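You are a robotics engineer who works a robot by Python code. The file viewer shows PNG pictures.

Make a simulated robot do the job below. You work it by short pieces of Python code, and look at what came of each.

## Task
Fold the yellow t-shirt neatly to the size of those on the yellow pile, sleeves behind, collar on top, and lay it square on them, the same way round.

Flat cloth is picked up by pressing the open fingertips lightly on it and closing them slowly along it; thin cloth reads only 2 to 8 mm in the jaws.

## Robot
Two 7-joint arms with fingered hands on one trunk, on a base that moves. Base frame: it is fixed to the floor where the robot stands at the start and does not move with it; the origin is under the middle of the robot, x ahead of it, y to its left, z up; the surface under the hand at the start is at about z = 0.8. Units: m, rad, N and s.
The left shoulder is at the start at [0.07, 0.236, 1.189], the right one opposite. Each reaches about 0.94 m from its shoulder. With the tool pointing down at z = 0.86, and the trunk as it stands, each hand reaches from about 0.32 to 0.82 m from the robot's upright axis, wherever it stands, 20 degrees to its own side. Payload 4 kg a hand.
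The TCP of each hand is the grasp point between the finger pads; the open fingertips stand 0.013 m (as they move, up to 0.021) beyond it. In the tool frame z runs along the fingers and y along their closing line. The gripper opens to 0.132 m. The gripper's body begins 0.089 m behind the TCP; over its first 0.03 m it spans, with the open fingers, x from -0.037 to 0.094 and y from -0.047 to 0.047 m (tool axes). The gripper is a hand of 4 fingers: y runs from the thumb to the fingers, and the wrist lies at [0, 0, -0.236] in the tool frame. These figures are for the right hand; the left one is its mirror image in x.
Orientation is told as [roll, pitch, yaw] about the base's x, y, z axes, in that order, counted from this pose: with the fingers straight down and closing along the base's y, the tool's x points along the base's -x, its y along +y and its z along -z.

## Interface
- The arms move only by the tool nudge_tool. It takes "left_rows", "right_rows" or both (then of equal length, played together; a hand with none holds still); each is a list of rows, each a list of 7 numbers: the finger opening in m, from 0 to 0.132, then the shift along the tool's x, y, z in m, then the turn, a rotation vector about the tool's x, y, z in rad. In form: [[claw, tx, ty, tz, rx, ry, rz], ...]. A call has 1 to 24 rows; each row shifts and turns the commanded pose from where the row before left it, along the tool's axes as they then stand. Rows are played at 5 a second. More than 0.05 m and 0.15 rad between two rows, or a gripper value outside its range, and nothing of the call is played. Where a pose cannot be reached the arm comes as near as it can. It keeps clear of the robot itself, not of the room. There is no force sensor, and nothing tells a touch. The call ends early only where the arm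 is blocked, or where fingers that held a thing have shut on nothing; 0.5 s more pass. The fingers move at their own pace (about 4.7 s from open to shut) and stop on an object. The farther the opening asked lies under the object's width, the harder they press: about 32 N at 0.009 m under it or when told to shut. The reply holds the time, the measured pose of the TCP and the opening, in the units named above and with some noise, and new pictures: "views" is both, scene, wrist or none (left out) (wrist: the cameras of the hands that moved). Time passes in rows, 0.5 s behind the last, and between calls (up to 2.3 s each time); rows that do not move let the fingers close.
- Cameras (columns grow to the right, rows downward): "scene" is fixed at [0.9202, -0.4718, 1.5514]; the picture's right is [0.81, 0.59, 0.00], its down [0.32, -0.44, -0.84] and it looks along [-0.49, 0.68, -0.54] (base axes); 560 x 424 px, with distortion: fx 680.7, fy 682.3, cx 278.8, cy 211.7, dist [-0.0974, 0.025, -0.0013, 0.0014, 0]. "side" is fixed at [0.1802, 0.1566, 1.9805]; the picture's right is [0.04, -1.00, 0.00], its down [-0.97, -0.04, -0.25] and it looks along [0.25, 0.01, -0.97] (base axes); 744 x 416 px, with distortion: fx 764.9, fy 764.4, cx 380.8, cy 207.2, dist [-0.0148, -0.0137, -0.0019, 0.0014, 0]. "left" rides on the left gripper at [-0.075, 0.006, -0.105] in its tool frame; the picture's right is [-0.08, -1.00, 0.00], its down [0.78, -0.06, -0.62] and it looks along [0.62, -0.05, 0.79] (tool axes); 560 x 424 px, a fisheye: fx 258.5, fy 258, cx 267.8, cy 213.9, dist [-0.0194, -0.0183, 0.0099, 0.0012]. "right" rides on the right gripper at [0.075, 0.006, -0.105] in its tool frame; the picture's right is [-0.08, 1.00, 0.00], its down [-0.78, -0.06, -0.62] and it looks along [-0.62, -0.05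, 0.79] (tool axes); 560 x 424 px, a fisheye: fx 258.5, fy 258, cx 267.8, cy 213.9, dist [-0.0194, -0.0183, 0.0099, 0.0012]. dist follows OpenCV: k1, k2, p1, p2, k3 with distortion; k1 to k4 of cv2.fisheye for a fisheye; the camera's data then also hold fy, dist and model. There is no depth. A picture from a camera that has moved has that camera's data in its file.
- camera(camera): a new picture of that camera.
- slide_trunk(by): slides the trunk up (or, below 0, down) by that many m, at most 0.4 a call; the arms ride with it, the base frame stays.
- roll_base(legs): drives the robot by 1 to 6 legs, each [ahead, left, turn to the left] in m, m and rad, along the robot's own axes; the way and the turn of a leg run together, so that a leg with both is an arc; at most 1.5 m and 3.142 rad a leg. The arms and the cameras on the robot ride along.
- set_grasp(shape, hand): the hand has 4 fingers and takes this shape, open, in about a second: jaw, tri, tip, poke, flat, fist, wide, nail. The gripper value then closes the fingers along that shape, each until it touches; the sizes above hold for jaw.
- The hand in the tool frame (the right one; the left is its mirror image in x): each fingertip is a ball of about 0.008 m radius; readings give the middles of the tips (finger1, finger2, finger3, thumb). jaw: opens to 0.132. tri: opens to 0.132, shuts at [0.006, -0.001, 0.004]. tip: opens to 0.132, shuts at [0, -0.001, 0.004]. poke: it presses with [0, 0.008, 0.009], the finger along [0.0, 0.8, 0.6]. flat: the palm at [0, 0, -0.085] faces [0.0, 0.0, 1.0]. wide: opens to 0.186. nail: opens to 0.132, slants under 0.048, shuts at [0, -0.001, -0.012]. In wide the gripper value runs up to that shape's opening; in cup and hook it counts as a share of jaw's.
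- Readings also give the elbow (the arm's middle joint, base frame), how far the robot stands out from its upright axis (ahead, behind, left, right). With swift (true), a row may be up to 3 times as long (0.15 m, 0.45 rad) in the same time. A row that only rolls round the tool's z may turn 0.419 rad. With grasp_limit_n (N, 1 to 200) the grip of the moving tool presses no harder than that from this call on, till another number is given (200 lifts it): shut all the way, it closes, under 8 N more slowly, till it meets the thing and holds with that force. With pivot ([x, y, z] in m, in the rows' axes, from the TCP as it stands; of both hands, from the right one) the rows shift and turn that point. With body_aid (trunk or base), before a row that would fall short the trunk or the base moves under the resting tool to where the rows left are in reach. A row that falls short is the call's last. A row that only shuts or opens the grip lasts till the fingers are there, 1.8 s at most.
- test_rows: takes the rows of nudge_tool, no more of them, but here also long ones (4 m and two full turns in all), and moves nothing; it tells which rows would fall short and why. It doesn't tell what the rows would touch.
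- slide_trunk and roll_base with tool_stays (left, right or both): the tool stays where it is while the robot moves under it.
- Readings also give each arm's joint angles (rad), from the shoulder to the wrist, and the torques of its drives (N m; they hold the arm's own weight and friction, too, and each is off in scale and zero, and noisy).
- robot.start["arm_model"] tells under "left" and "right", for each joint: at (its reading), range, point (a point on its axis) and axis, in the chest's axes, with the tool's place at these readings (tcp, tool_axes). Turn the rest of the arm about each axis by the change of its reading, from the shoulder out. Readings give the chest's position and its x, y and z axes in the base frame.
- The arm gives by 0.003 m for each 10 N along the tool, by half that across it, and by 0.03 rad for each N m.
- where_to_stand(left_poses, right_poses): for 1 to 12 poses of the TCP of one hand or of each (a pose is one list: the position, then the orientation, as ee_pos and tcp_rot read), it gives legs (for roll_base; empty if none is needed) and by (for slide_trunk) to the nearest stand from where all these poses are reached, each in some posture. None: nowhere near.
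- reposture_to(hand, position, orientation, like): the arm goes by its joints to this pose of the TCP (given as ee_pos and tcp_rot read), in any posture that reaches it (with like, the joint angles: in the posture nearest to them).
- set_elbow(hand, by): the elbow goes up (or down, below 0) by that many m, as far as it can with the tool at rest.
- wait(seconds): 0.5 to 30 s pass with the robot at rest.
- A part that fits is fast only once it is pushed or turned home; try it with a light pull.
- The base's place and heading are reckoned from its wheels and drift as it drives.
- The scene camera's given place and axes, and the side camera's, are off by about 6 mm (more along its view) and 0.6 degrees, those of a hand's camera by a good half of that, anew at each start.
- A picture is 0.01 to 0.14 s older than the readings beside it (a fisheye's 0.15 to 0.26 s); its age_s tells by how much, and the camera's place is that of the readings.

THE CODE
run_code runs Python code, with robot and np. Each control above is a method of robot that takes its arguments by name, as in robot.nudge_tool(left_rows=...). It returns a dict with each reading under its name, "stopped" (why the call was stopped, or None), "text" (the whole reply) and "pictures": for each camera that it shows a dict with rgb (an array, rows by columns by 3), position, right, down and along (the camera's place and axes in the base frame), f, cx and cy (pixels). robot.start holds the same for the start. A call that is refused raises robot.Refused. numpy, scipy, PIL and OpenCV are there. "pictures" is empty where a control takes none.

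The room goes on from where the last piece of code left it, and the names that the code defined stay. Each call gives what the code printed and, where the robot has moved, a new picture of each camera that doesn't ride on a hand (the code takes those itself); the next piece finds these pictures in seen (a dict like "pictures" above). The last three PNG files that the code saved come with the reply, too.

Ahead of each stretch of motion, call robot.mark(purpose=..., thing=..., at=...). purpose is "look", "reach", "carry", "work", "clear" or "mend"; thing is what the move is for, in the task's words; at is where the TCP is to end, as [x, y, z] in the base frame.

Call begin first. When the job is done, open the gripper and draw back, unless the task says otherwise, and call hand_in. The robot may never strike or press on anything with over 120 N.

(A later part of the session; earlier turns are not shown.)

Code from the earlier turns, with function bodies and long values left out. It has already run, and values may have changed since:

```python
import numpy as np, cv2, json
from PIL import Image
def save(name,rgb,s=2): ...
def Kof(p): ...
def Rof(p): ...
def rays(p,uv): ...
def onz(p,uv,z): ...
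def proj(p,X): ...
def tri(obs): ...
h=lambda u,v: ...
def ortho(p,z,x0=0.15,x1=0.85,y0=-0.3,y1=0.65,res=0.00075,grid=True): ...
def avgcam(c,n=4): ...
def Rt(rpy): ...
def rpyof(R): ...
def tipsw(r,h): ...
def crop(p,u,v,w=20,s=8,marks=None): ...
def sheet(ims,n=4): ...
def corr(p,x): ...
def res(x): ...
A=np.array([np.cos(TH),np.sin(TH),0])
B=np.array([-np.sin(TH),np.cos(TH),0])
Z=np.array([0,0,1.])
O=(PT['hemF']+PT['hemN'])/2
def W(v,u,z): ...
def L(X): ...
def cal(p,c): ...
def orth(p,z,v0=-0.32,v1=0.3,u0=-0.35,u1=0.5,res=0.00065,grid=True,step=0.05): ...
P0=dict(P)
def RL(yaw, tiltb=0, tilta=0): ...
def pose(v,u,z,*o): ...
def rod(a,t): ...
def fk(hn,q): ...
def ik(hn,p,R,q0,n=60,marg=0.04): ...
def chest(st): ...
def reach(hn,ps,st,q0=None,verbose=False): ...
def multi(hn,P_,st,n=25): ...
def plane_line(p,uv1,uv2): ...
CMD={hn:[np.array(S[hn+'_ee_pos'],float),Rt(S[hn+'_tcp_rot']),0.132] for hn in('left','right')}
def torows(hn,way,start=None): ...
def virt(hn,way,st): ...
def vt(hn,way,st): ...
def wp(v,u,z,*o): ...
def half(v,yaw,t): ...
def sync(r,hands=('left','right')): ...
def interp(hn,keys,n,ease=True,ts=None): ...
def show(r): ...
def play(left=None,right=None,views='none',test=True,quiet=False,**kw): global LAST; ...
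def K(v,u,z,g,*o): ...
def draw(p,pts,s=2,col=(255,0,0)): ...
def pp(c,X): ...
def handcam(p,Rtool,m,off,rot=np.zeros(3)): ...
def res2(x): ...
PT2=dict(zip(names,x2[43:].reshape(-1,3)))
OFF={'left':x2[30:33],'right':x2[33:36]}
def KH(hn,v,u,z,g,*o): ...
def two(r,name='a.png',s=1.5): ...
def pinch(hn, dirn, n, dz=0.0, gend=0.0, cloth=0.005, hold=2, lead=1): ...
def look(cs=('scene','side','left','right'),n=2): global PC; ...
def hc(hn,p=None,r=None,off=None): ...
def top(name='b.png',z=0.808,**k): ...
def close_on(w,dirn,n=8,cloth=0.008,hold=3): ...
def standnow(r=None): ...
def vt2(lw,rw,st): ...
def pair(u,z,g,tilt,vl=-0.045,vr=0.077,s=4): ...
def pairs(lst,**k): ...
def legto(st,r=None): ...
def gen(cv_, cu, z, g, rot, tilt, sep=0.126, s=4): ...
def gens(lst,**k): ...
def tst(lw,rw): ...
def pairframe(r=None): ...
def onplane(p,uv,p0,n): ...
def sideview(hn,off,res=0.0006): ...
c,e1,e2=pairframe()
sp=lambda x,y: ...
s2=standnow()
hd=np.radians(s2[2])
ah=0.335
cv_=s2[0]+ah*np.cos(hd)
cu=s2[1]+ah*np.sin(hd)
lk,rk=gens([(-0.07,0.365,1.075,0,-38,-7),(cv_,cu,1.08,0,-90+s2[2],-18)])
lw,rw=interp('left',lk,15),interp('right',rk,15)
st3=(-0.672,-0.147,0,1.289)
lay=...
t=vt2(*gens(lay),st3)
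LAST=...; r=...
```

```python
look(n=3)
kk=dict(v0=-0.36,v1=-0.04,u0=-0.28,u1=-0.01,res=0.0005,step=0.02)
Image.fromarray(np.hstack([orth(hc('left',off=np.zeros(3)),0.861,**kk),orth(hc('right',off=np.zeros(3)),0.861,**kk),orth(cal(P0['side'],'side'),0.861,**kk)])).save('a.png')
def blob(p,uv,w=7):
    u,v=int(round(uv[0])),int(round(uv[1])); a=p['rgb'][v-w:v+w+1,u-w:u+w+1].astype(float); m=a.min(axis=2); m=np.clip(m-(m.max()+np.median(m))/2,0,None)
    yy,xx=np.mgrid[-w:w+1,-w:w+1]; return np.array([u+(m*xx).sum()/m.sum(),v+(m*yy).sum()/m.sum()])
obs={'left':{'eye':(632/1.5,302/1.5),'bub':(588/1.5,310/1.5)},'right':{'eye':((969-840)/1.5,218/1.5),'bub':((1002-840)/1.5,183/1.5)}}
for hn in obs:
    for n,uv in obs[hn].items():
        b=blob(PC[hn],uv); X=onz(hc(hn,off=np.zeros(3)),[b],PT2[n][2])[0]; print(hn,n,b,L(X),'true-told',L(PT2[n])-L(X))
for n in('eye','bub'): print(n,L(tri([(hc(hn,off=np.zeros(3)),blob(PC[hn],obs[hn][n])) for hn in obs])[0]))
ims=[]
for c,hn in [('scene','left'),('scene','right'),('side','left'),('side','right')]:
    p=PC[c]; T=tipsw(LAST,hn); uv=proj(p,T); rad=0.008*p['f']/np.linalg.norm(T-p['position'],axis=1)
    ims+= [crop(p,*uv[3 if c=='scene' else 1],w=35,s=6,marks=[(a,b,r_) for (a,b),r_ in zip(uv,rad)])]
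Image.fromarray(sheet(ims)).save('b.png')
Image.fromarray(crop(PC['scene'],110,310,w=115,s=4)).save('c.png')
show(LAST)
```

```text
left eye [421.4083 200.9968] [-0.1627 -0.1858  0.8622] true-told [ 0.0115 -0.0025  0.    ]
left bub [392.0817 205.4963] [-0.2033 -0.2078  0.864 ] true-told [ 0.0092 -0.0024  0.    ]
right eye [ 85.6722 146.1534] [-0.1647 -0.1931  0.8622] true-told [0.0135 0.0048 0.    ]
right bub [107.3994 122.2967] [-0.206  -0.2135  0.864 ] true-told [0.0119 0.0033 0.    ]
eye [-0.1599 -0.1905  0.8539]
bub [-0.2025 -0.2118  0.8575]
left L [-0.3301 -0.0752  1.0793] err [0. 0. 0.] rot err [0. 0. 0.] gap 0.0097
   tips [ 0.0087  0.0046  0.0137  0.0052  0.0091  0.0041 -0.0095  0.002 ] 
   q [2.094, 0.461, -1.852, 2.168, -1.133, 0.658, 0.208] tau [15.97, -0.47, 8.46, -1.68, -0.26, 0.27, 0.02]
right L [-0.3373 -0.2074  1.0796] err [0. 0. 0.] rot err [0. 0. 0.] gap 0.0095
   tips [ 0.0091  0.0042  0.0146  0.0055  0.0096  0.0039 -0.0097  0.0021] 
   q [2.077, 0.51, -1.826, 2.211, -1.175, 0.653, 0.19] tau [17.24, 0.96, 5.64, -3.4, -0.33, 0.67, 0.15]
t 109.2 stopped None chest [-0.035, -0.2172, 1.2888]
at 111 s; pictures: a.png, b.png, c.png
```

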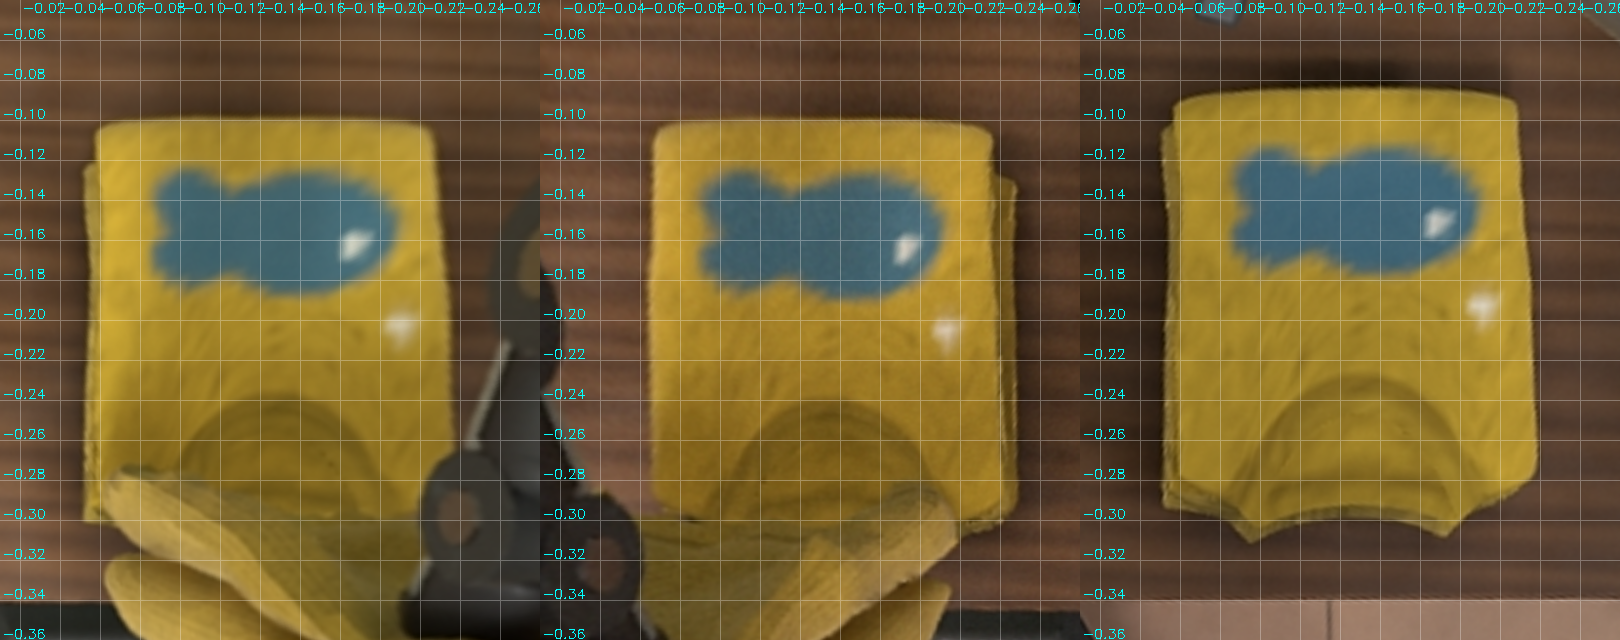

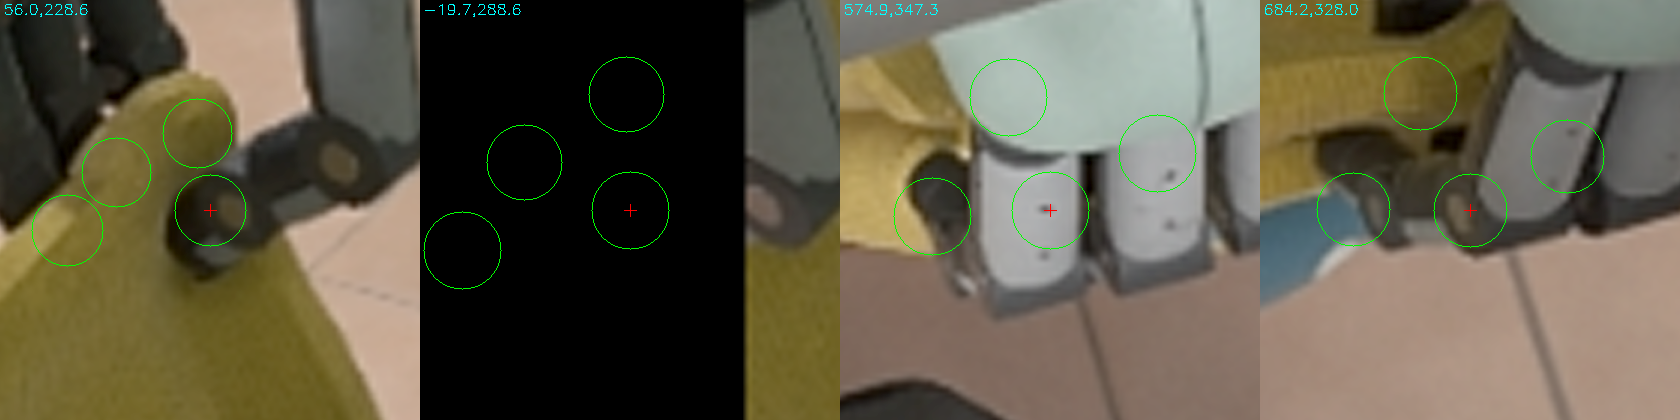

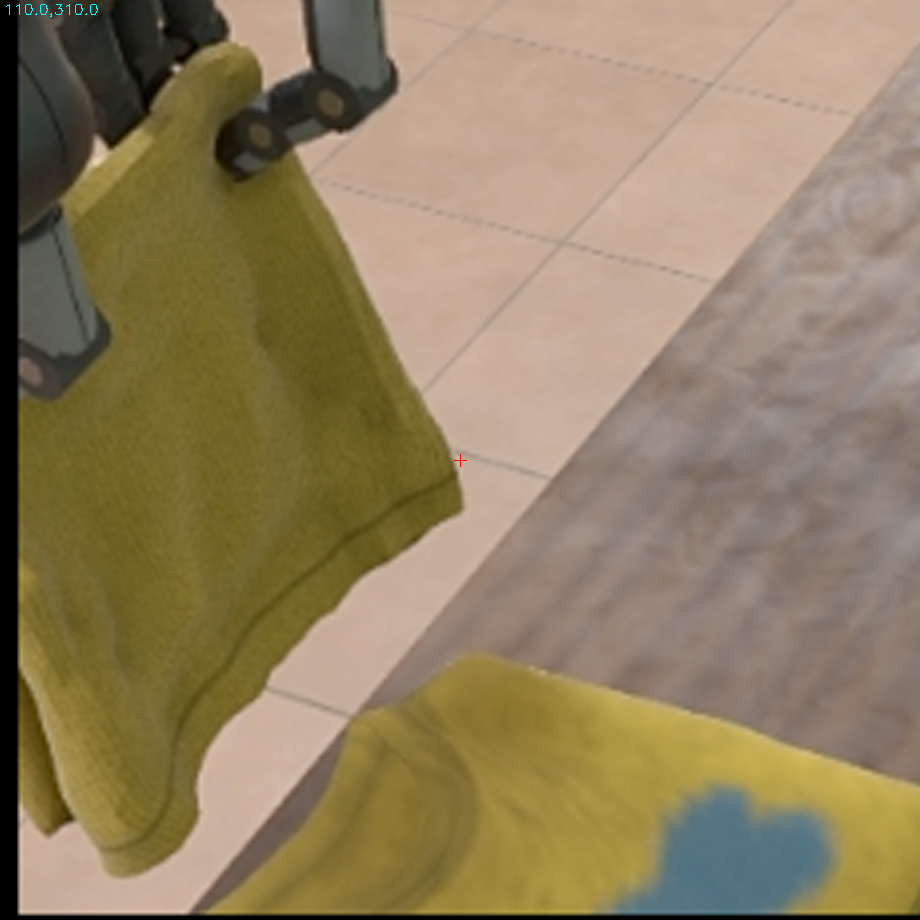

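```python
OFF['left']=0.009*A-0.001*B; OFF['right']=0.010*A+0.003*B
UC=-0.146
lk,rk=gens([(-0.358,UC,1.05,0,-89.5,-20),(-0.352,UC,1.01,0,-89.3,-22),(-0.28,UC,0.997,0,-89,-24),(-0.21,UC,0.96,0,-89,-26)],sep=0.127)
lw,rw=interp('left',lk,20),interp('right',rk,20)
print(tst(lw,rw))
robot.mark(purpose='carry',thing='folded yellow t-shirt, onto the yellow pile',at=[float(a) for a in W(-0.125,-0.21,0.9)])
r=play(lw,rw,views='wrist'); two(r)
look(('scene',)); Image.fromarray(crop(PC['scene'],120,320,w=115,s=4)).save('c.png')
```

```text
['every row is in reach']
left L [-0.2213 -0.0837  0.9606] err [-0.0005 -0.0024  0.0006] rot err [ 0.006 -0.005  0.001] gap 0.0097
   tips [ 0.0087  0.0046  0.0137  0.0052  0.009   0.0037 -0.0095  0.002 ] 
   q [1.854, 0.223, -2.122, 1.576, -1.119, 0.721, -0.22] tau [21.15, 1.17, 9.08, -1.23, -0.12, 0.25, 0.02]
right L [-0.2203 -0.2144  0.9601] err [-0.0009 -0.0023  0.0001] rot err [ 0.002 -0.    -0.001] gap 0.0095
   tips [ 0.0091  0.0042  0.0146  0.0055  0.0098  0.0041 -0.0097  0.0021] 
   q [1.841, 0.293, -2.108, 1.6, -1.176, 0.695, -0.3] tau [21.94, -0.33, 5.43, -3.3, -0.18, 0.65, 0.07]
t 115.7 stopped None chest [-0.0348, -0.2199, 1.2888]
at 116 s; pictures: scene, side, a.png, c.png
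```

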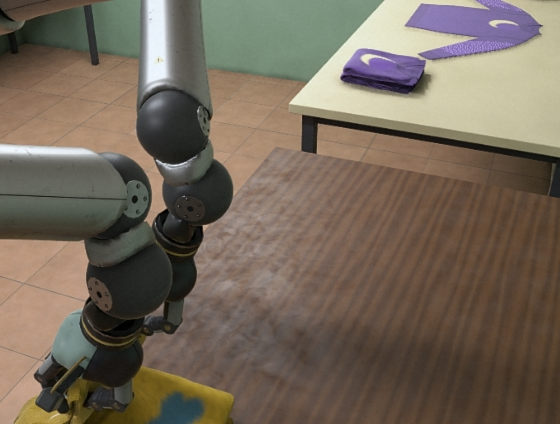

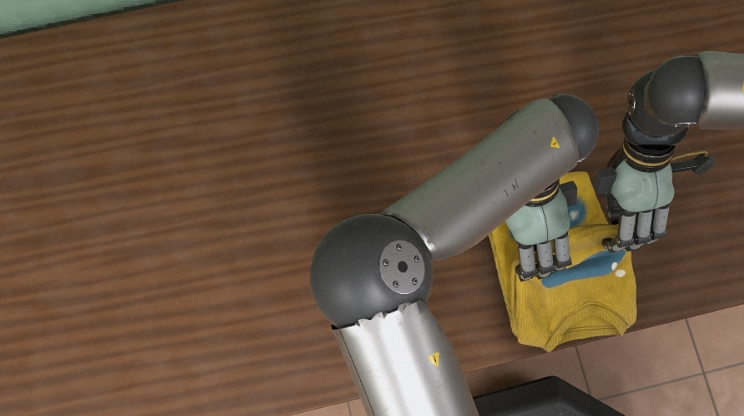

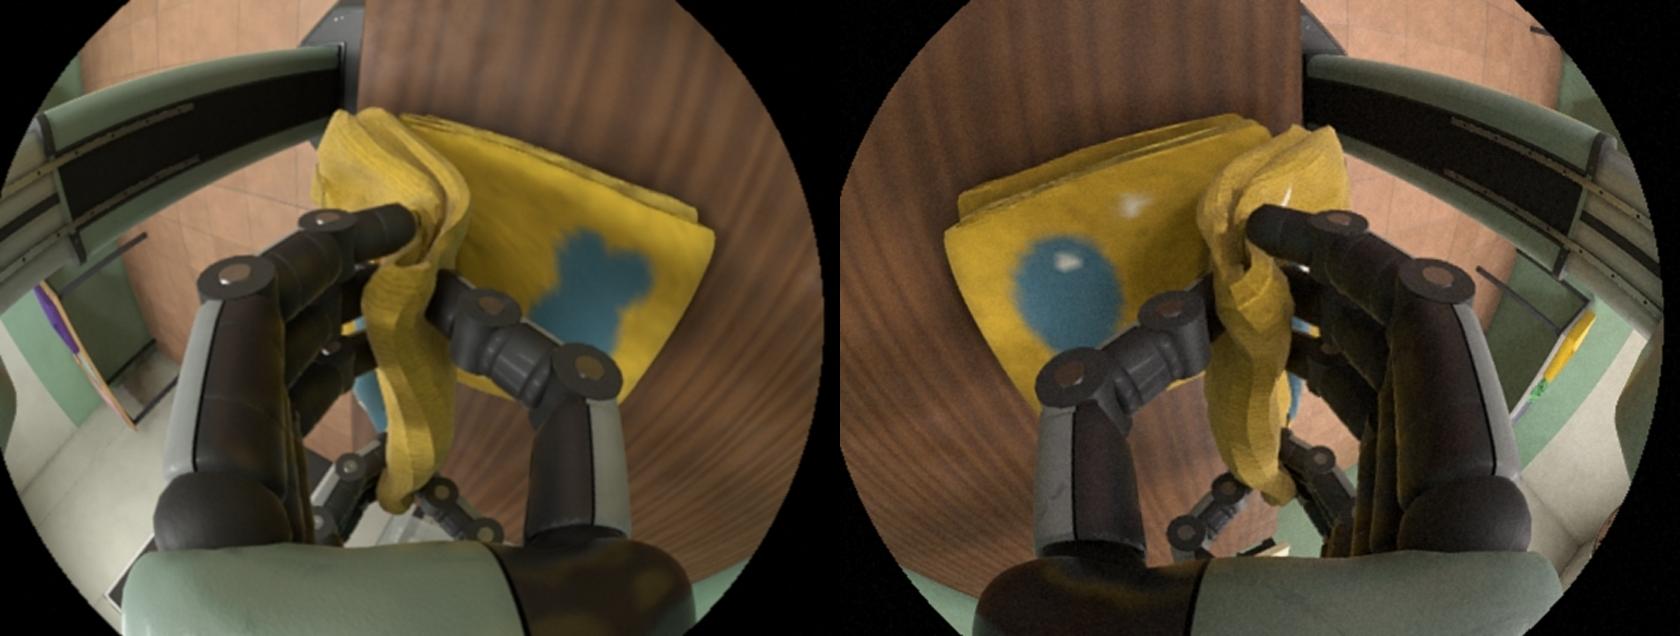

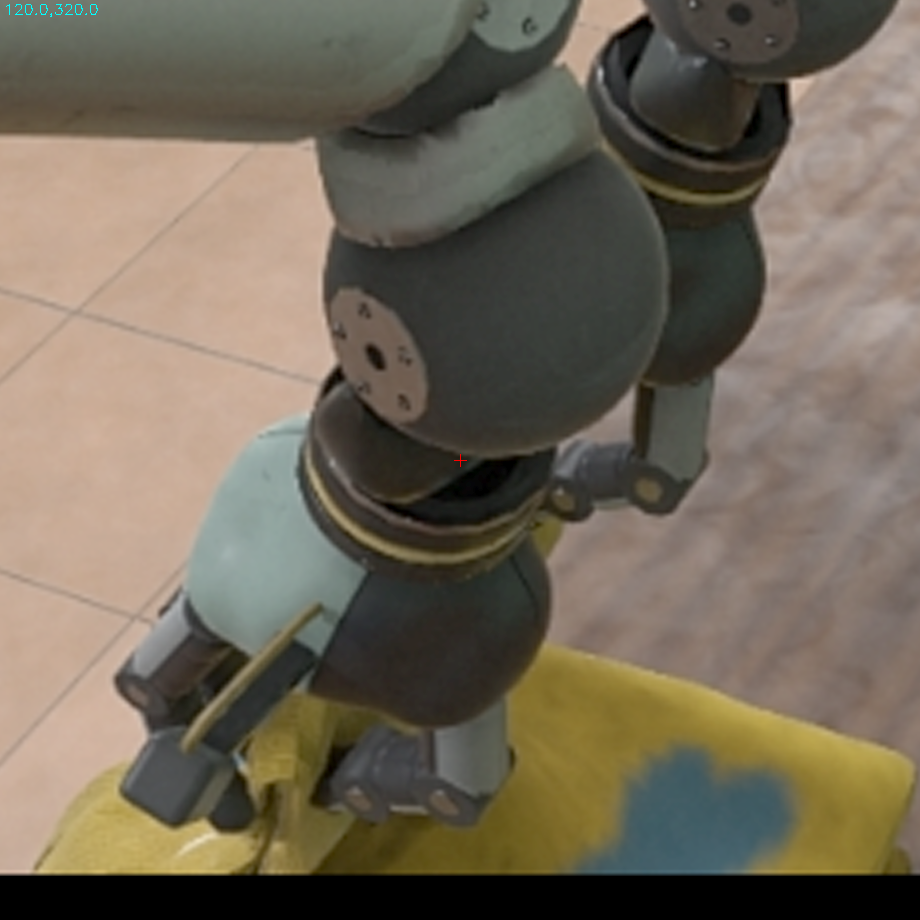

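```python
UC=-0.1445
lk,rk=gens([(-0.165,UC,0.922,0,-89,-27),(-0.132,UC,0.896,0,-89,-27)],sep=0.127)
r=play(interp('left',lk,9),interp('right',rk,9),views='wrist'); two(r)
look()
kk=dict(v0=-0.36,v1=-0.04,u0=-0.28,u1=-0.01,res=0.0005,step=0.02)
def overlay(im,kk,pts,col=(255,0,0)):
    P_=np.array([[(kk['u1']-u)/kk['res'],(kk['v1']-v)/kk['res']] for v,u in pts]).round().astype(np.int32); cv2.polylines(im,[P_],True,col,1); return im
PILE=[(-0.092,-0.058),(-0.084,-0.145),(-0.092,-0.229),(-0.278,-0.238),(-0.308,-0.193),(-0.294,-0.145),(-0.308,-0.096),(-0.278,-0.060)]
Image.fromarray(np.hstack([overlay(orth(p,0.875,**kk),kk,PILE) for p in(hc('left'),hc('right'),PC['side'])])).save('b.png')
```

```text
left L [-0.1433 -0.0827  0.8973] err [-0.0005 -0.0029  0.0013] rot err [-0.001 -0.007  0.   ] gap 0.0097
   tips [ 0.0087  0.0046  0.0137  0.0052  0.009   0.0037 -0.0095  0.002 ] 
   q [1.712, -0.009, -2.344, 1.068, -1.086, 0.923, -0.475] tau [23.8, 1.14, 6.71, -2.89, -0.28, 0.19, 0.02]
right L [-0.1421 -0.2131  0.8965] err [-0.0006 -0.0024  0.0005] rot err [-0.002 -0.005  0.   ] gap 0.0095
   tips [ 0.0091  0.0042  0.0146  0.0055  0.0098  0.0041 -0.0097  0.0021] 
   q [1.705, 0.045, -2.321, 1.084, -1.15, 0.885, -0.562] tau [25.08, 0.7, 4.08, -5.2, -0.36, 0.5, 0.19]
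t 118.6 stopped None chest [-0.0347, -0.2199, 1.2888]
at 119 s; pictures: scene, side, a.png, b.png
```

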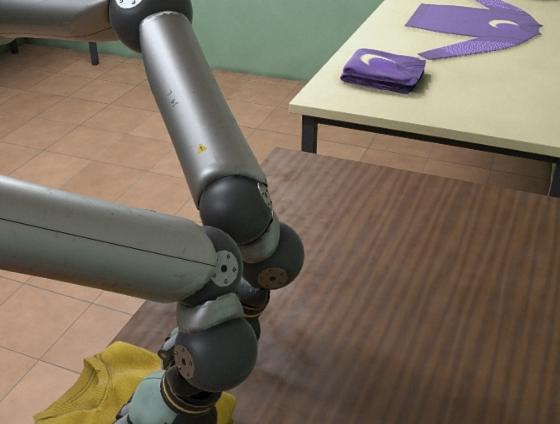

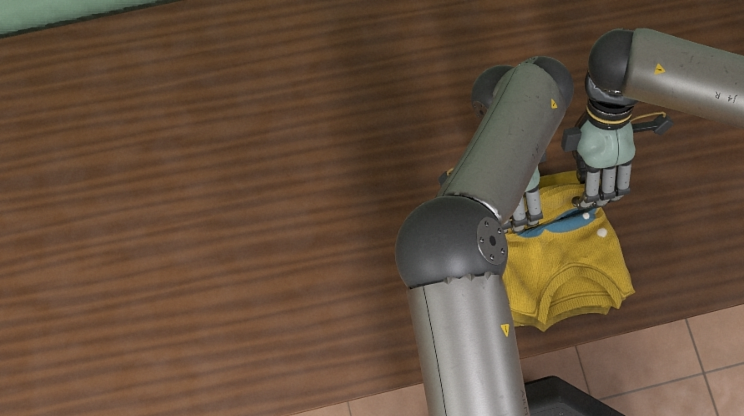

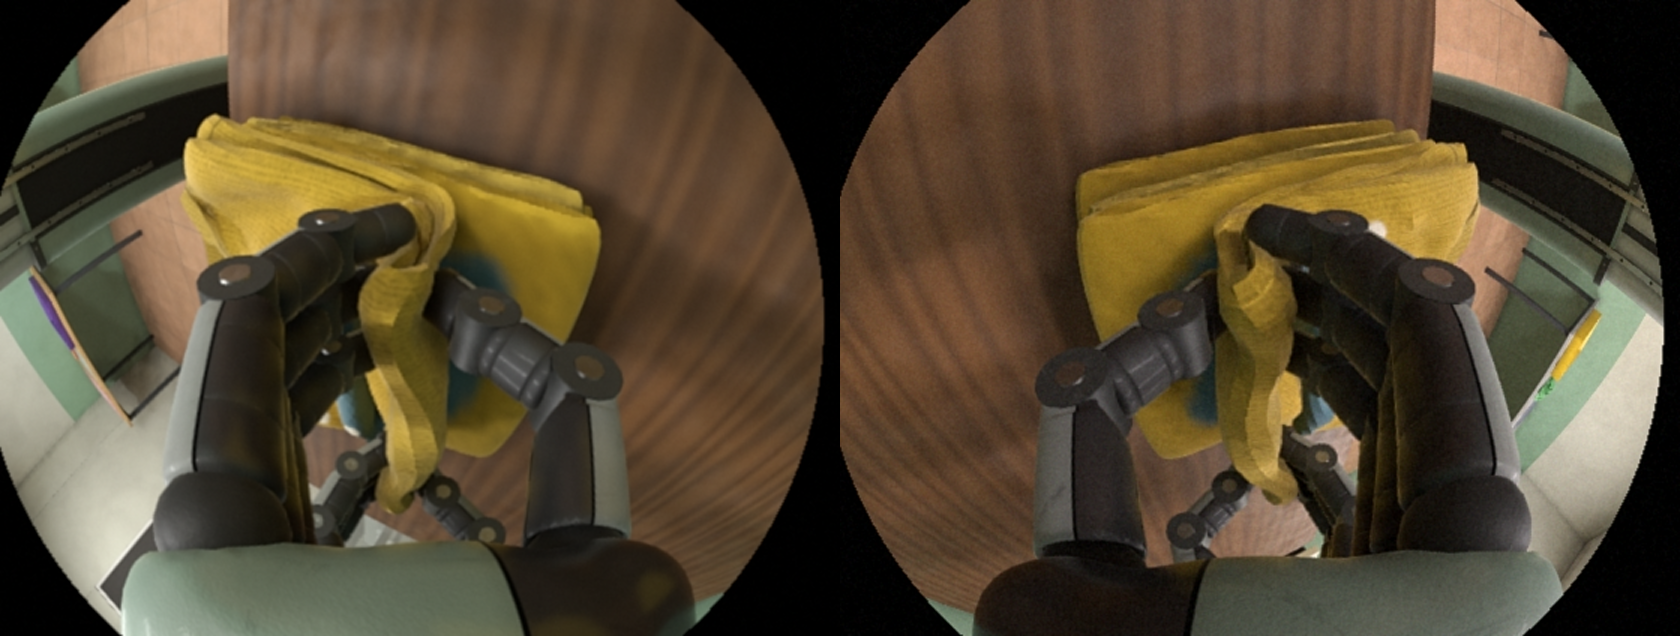

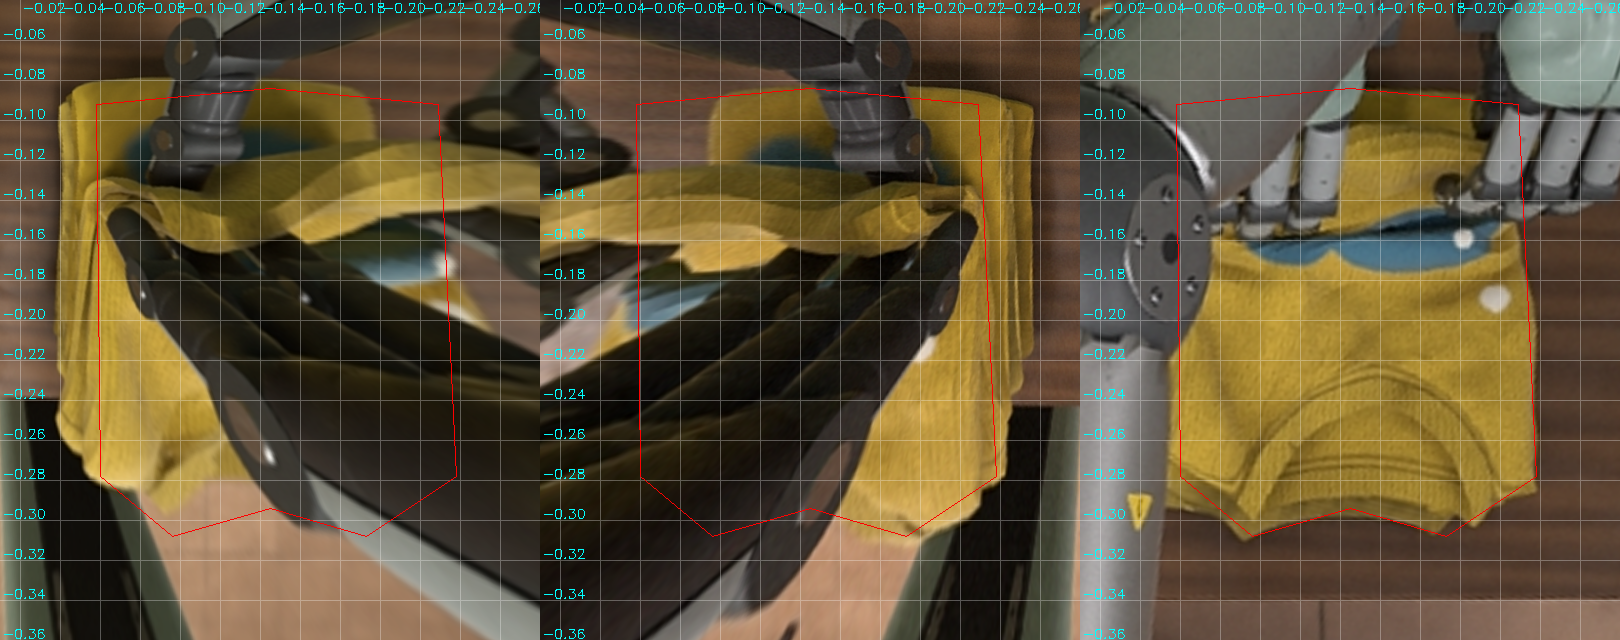

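```python
UC=-0.1435
lk,rk=gens([(-0.135,UC,0.889,0,-89,-27)],sep=0.127)
lw,rw=interp('left',lk,2,ease=False),interp('right',rk,2,ease=False)
keep={hn:list(CMD[hn]) for hn in CMD}
CMD['left']=list(lw[-1]); CMD['right']=list(rw[-1])
lk,rk=gens([(-0.120,UC,0.897,0.032,-89,-17),(-0.098,UC,0.906,0.036,-89,-4),(-0.052,UC,0.909,0.036,-89,7),(-0.035,UC,0.96,0.05,-89,10)],sep=0.127)
ts=[0,0.3,0.5,0.8,1]
l2,r2=interp('left',lk,20,ts=ts,ease=False),interp('right',rk,20,ts=ts,ease=False)
CMD.update(keep)
print(tst(lw+l2,rw+r2))
robot.mark(purpose='clear',thing='folded yellow t-shirt on the pile',at=[float(a) for a in W(-0.035,-0.207,0.96)])
r=play(lw+l2,rw+r2,views='wrist'); two(r)
look()
Image.fromarray(np.hstack([overlay(orth(p,0.882,**kk),kk,PILE) for p in(hc('left'),hc('right'),PC['side'])])).save('b.png')
Image.fromarray(crop(PC['scene'],140,330,w=115,s=4)).save('c.png')
```

```text
['every row is in reach']
left L [-0.0472 -0.0817  0.9613] err [-0.0013 -0.0032  0.0013] rot err [-0.002  0.002  0.002] gap 0.0479
   tips [ 0.032   0.0064  0.0322  0.0052  0.0322  0.0054 -0.0344  0.004 ] 
   q [1.897, 0.209, -2.159, 1.487, -0.958, 0.208, -0.262] tau [21.61, 0.01, 8.85, -2.83, 0.23, -0.13, -0.05]
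right L [-0.0457 -0.2125  0.9613] err [-0.0011 -0.0029  0.0013] rot err [ 0.002 -0.     0.   ] gap 0.0489
   tips [ 0.0321  0.005   0.0325  0.0048  0.0331  0.0055 -0.0343  0.0038] 
   q [1.897, 0.286, -2.155, 1.527, -0.962, 0.187, -0.323] tau [22.59, 0.07, 5.84, -4.3, 0.38, 0.17, 0.14]
t 124.3 stopped None chest [-0.0349, -0.2203, 1.2879]
at 124 s; pictures: scene, side, a.png, b.png, c.png
```

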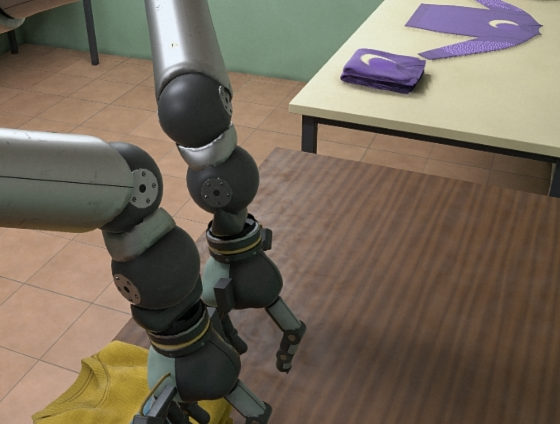

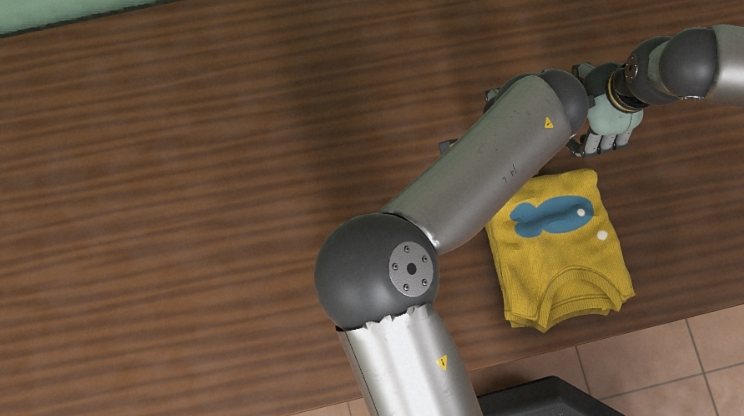

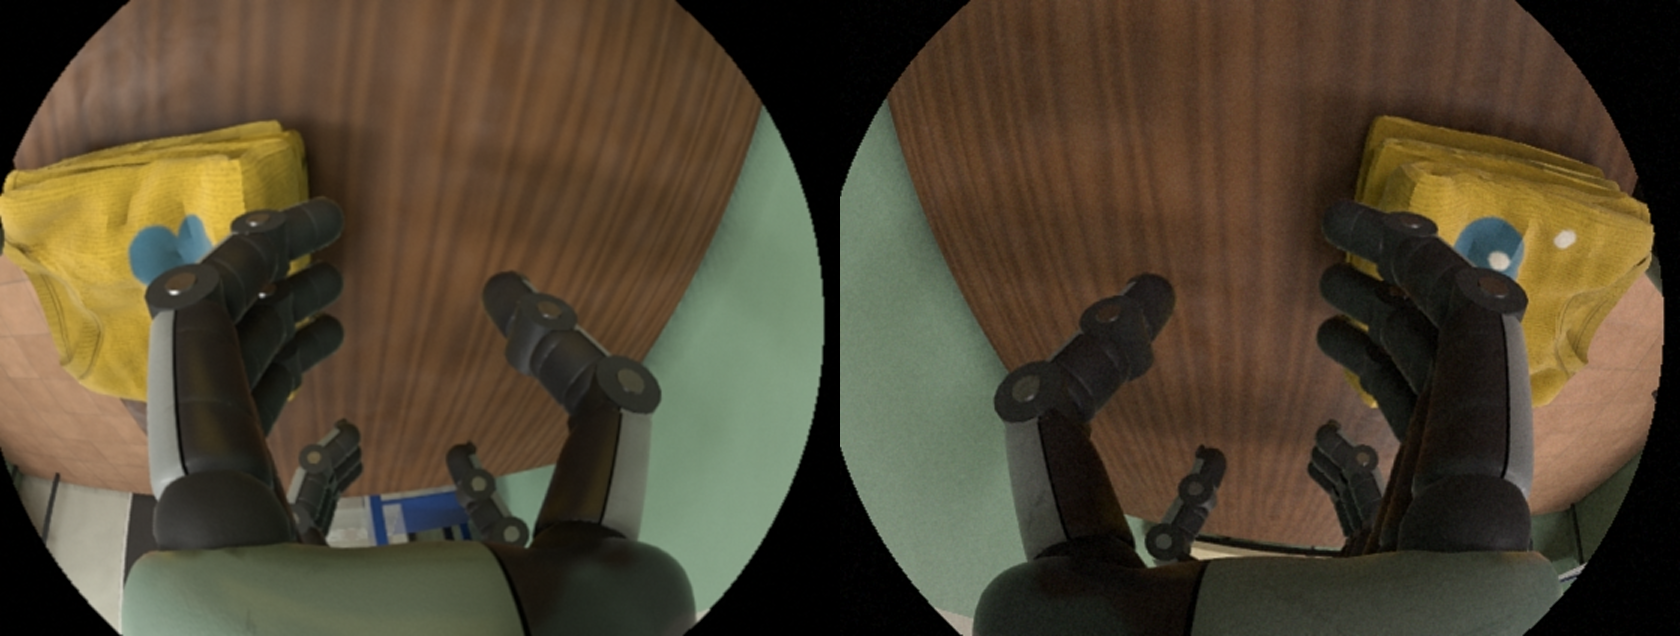

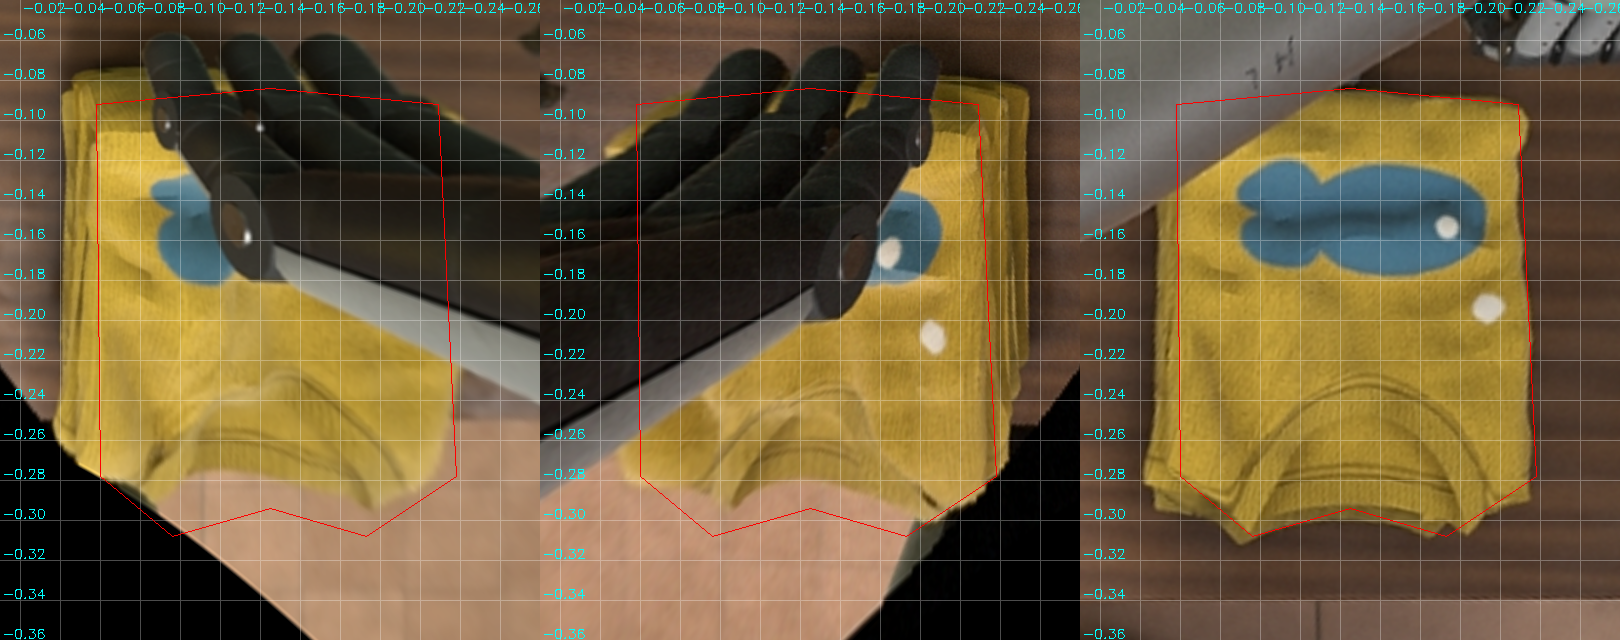

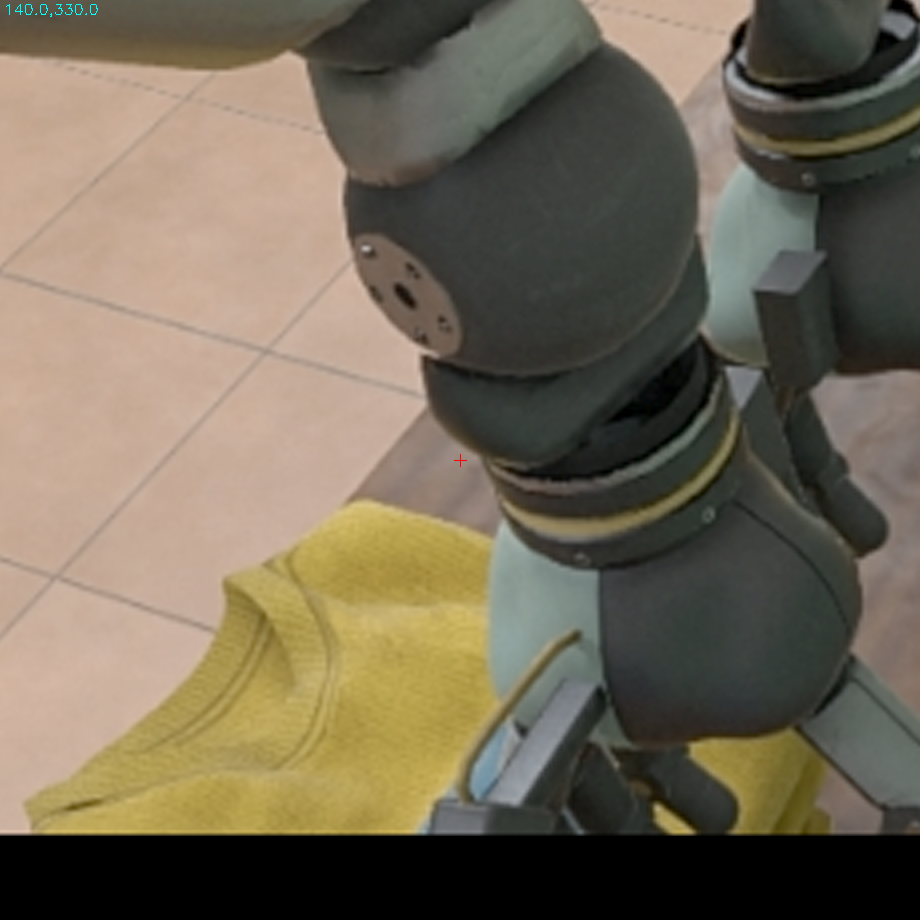

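```python
look(n=4)
Image.fromarray(np.hstack([crop(PC['left'],120,160,w=110,s=4),crop(PC['right'],440,160,w=110,s=4)])).save('a.png')
Image.fromarray(crop(PC['side'],565,248,w=90,s=5)).save('b.png')
for n,a,b in(('eye',(581,212),((1498-840)/1.5,261/1.5)),('bub',(602,235),((1565-840)/1.5,238/1.5))):
    X,e=tri([(PC['side'],blob(PC['side'],a,6)),(hc('right'),blob(PC['right'],b,10))]); print(n,L(X),np.round(e,4))
def profile(hn,u,res=0.0003):
    vs=np.arange(-0.33,-0.05,res); zs=np.arange(0.94,0.79,-res); V,Z_=np.meshgrid(vs,zs)
    X=O+V.reshape(-1,1)*A+u*B+Z_.reshape(-1,1)*Z; p=hc(hn); uv=proj(p,X).astype(np.float32)
    im=np.ascontiguousarray(cv2.remap(p['rgb'],uv[:,0].reshape(V.shape),uv[:,1].reshape(V.shape),cv2.INTER_CUBIC))
    for z in np.arange(0.80,0.93,0.02):
        r_=int((0.94-z)/res); cv2.line(im,(0,r_),(im.shape[1],r_),(255,255,255),1); cv2.putText(im,'%.2f'%z,(2,r_-2),0,0.45,(0,255,255),1)
    for v in np.arange(-0.3,-0.05,0.05):
        c_=int((v+0.33)/res); cv2.line(im,(c_,0),(c_,im.shape[0]),(255,255,255),1); cv2.putText(im,'%.2f'%v,(c_+2,12),0,0.45,(0,255,255),1)
    return im
Image.fromarray(np.vstack([profile('left',-0.058),profile('right',-0.232)])).save('c.png')
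```

```text
eye [-0.1579 -0.1903  0.8952] [0.0019 0.0019]
bub [-0.197  -0.2108  0.8941] [0.0014 0.0014]
at 124 s; pictures: a.png, b.png, c.png
```

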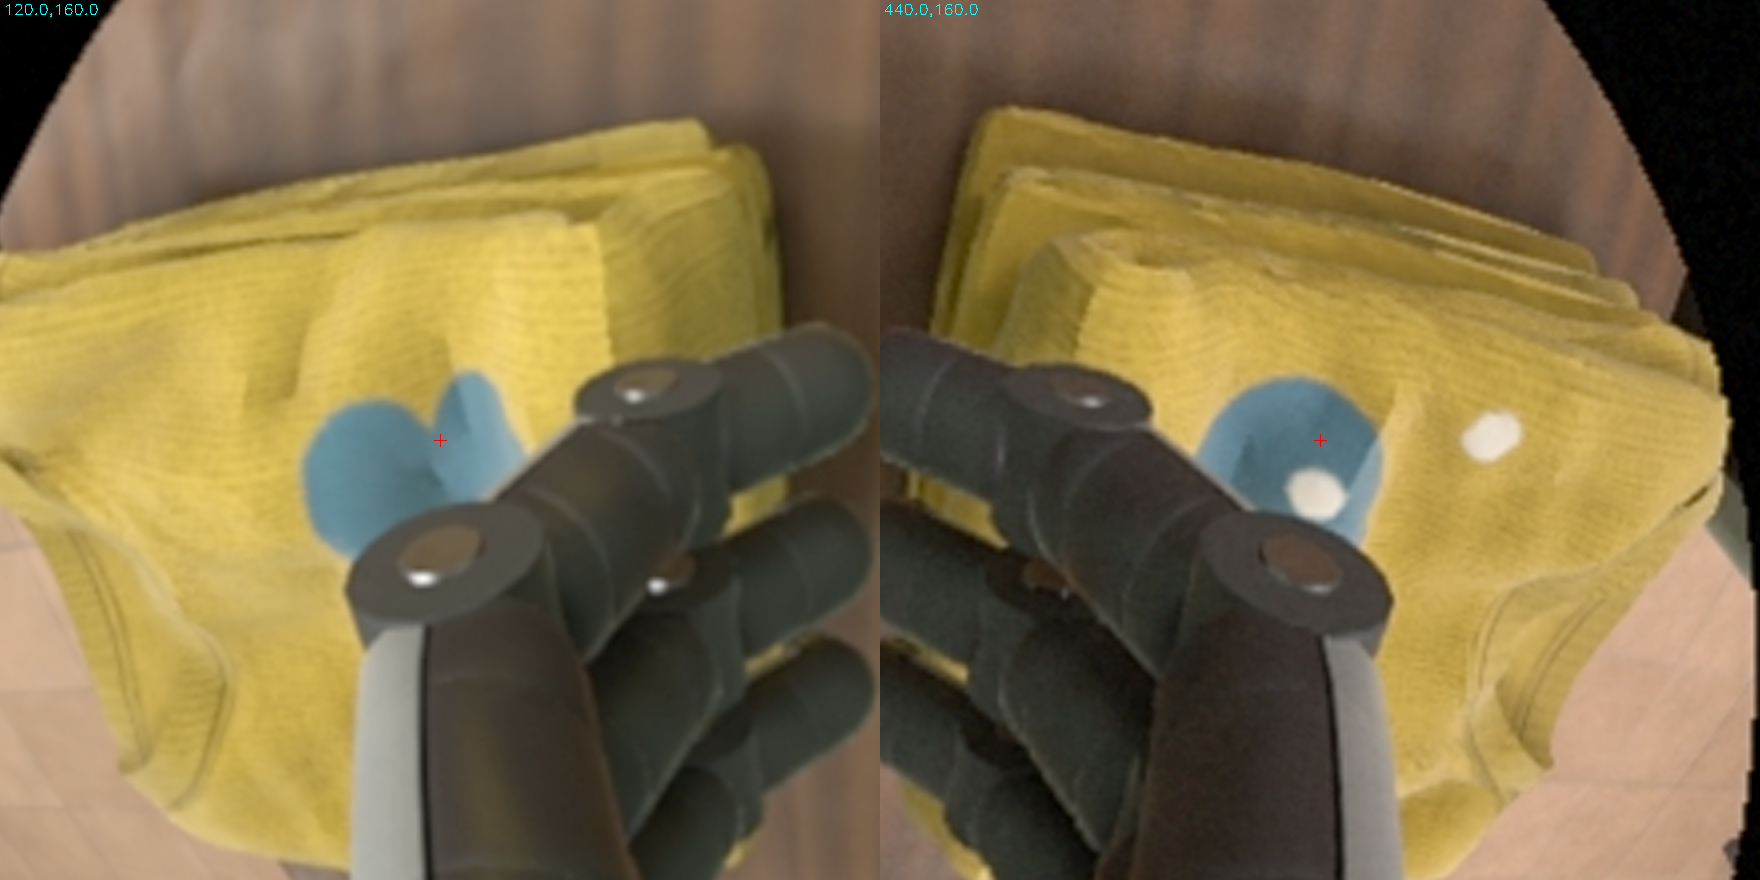

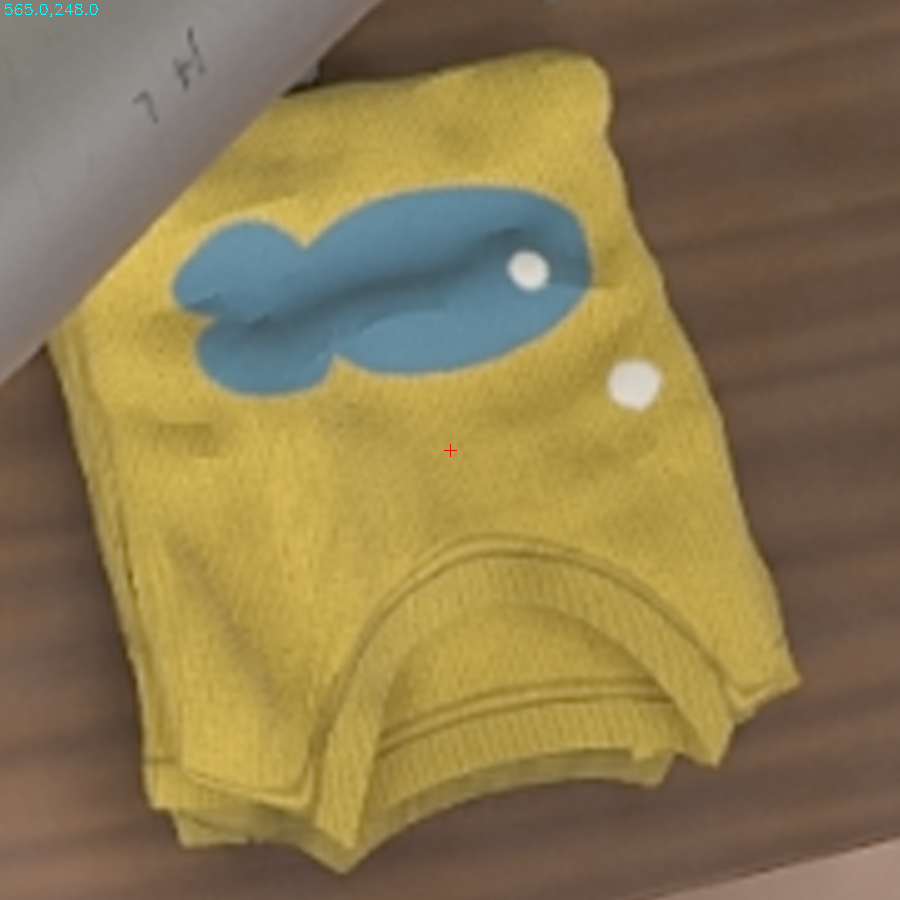

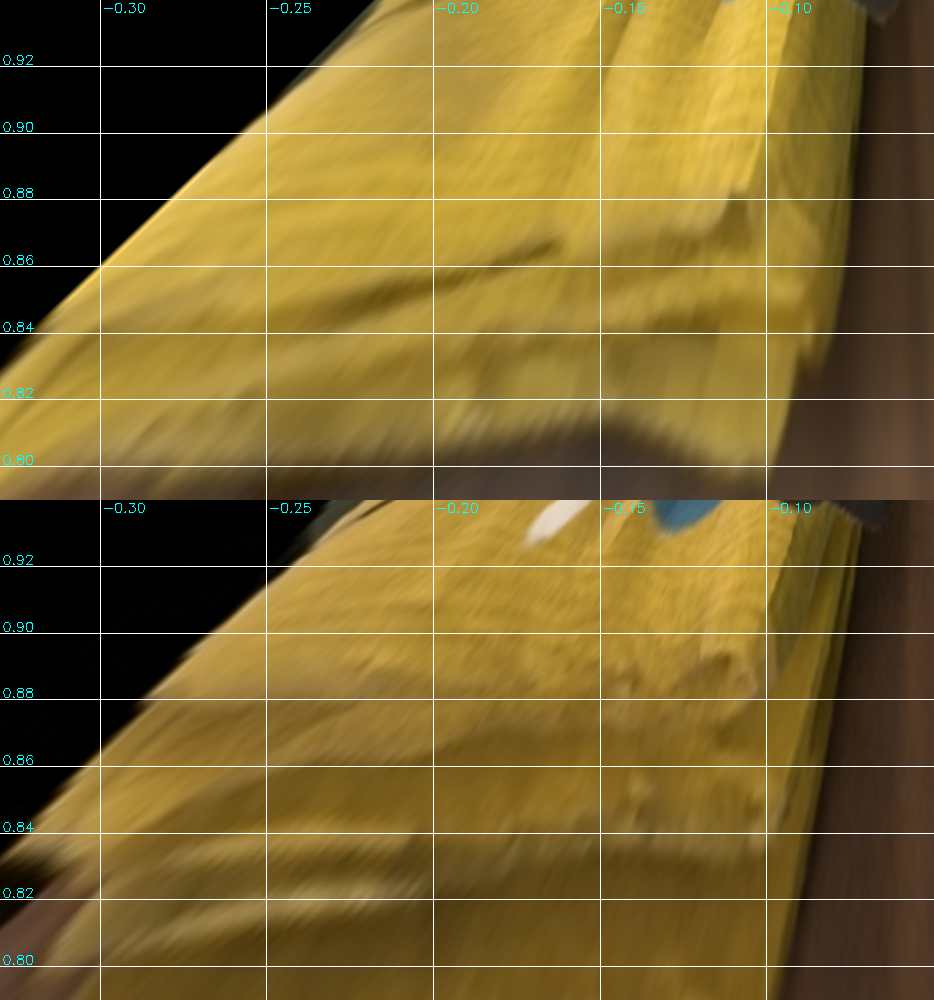

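```python
for nm,a,b in(('right fold corner top',(475+592/5,158+66/5),(330+(1105-880)/4,50+238/4)),('fish nose',(475+592/5,158+272/5),(330+(1303-880)/4,50+378/4))):
    X,e=tri([(PC['side'],a),(hc('right'),b)]); print(nm,L(X),np.round(e,4))
for nm,a,b in(('tail far lobe',(475+174/5,158+288/5),(10+470/4,50+371/4)),('tail near lobe',(475+196/5,158+348/5),(10+375/4,50+400/4)),('collar tip L',(475+352/5,158+847/5),(10+122/4,50+770/4))):
    X,e=tri([(PC['side'],a),(hc('left'),b)]); print(nm,L(X),np.round(e,4))
sp=lambda x,y:(25+x/4,215+y/4)
for nm,a,b in(('collar tip L',(475+352/5,158+847/5),sp(224,580)),('collar tip R',(475+716/5,158+764/5),sp(25,805)),('shoulder L',(475+185/5,158+770/5),sp(358,502))):
    X,e=tri([(PC['side'],a),(PC['scene'],b)]); print(nm,L(X),np.round(e,4))
```

```text
right fold corner top [-0.1022 -0.2313  0.8883] [0.0047 0.0047]
fish nose [-0.1569 -0.211   0.8804] [0.0019 0.0019]
tail far lobe [-0.1353 -0.0879  0.8801] [0.0018 0.0018]
tail near lobe [-0.1552 -0.0885  0.8856] [0.0013 0.0013]
collar tip L [-0.283  -0.1301  0.8973] [0.0445 0.0445]
collar tip L [-0.3058 -0.0977  0.871 ] [0.0007 0.0007]
collar tip R [-0.307  -0.2076  0.8715] [0.0008 0.0008]
shoulder L [-0.2748 -0.0549  0.8819] [0.0016 0.0016]
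at 124 s; pictures: none, as the robot has not moved
```

```python
robot.mark(purpose='clear',thing='yellow pile',at=[float(a) for a in W(-0.13,-0.42,1.06)])
lw=interp('left',[KH('left',-0.13,0.14,1.06,0.132,90)],15)
rw=interp('right',[KH('right',-0.13,-0.43,1.06,0.132,90)],15)
r=play(lw,rw,views='wrist'); two(r)
look(n=3)
Image.fromarray(np.hstack([overlay(orth(cal(P0['side'],'side'),0.861,**kk),kk,PILE),overlay(orth(PC['side'],0.883,**kk),kk,PILE)])).save('b.png')
Image.fromarray(np.hstack([crop(PC['scene'],130,340,w=115,s=3),crop(PC['side'],560,250,w=115,s=3)])).save('c.png')
```

```text
left L [-0.1403  0.1383  1.0609] err [-0.0006 -0.0029  0.0009] rot err [ 0.002 -0.003  0.002] gap 0.1071
   tips [ 0.0649  0.0058  0.0645  0.0054  0.065   0.005  -0.0645  0.0041] 
   q [2.244, 0.703, -2.286, 1.826, -1.21, 0.414, -0.562] tau [17.38, -5.02, 9.02, -3.08, -0.13, -0.09, 0.03]
right L [-0.1414 -0.436   1.0601] err [-0.0006 -0.0033  0.0001] rot err [ 0.007 -0.003  0.   ] gap 0.109
   tips [ 0.0647  0.0064  0.0644  0.0062  0.0649  0.0059 -0.0659  0.0048] 
   q [2.215, 0.806, -2.225, 1.827, -1.295, 0.37, -0.63] tau [18.15, -5.41, 6.57, -4.26, 0.02, 0.33, 0.06]
t 127.8 stopped None chest [-0.0359, -0.2205, 1.2887]
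at 128 s; pictures: scene, side, a.png, b.png, c.png
```

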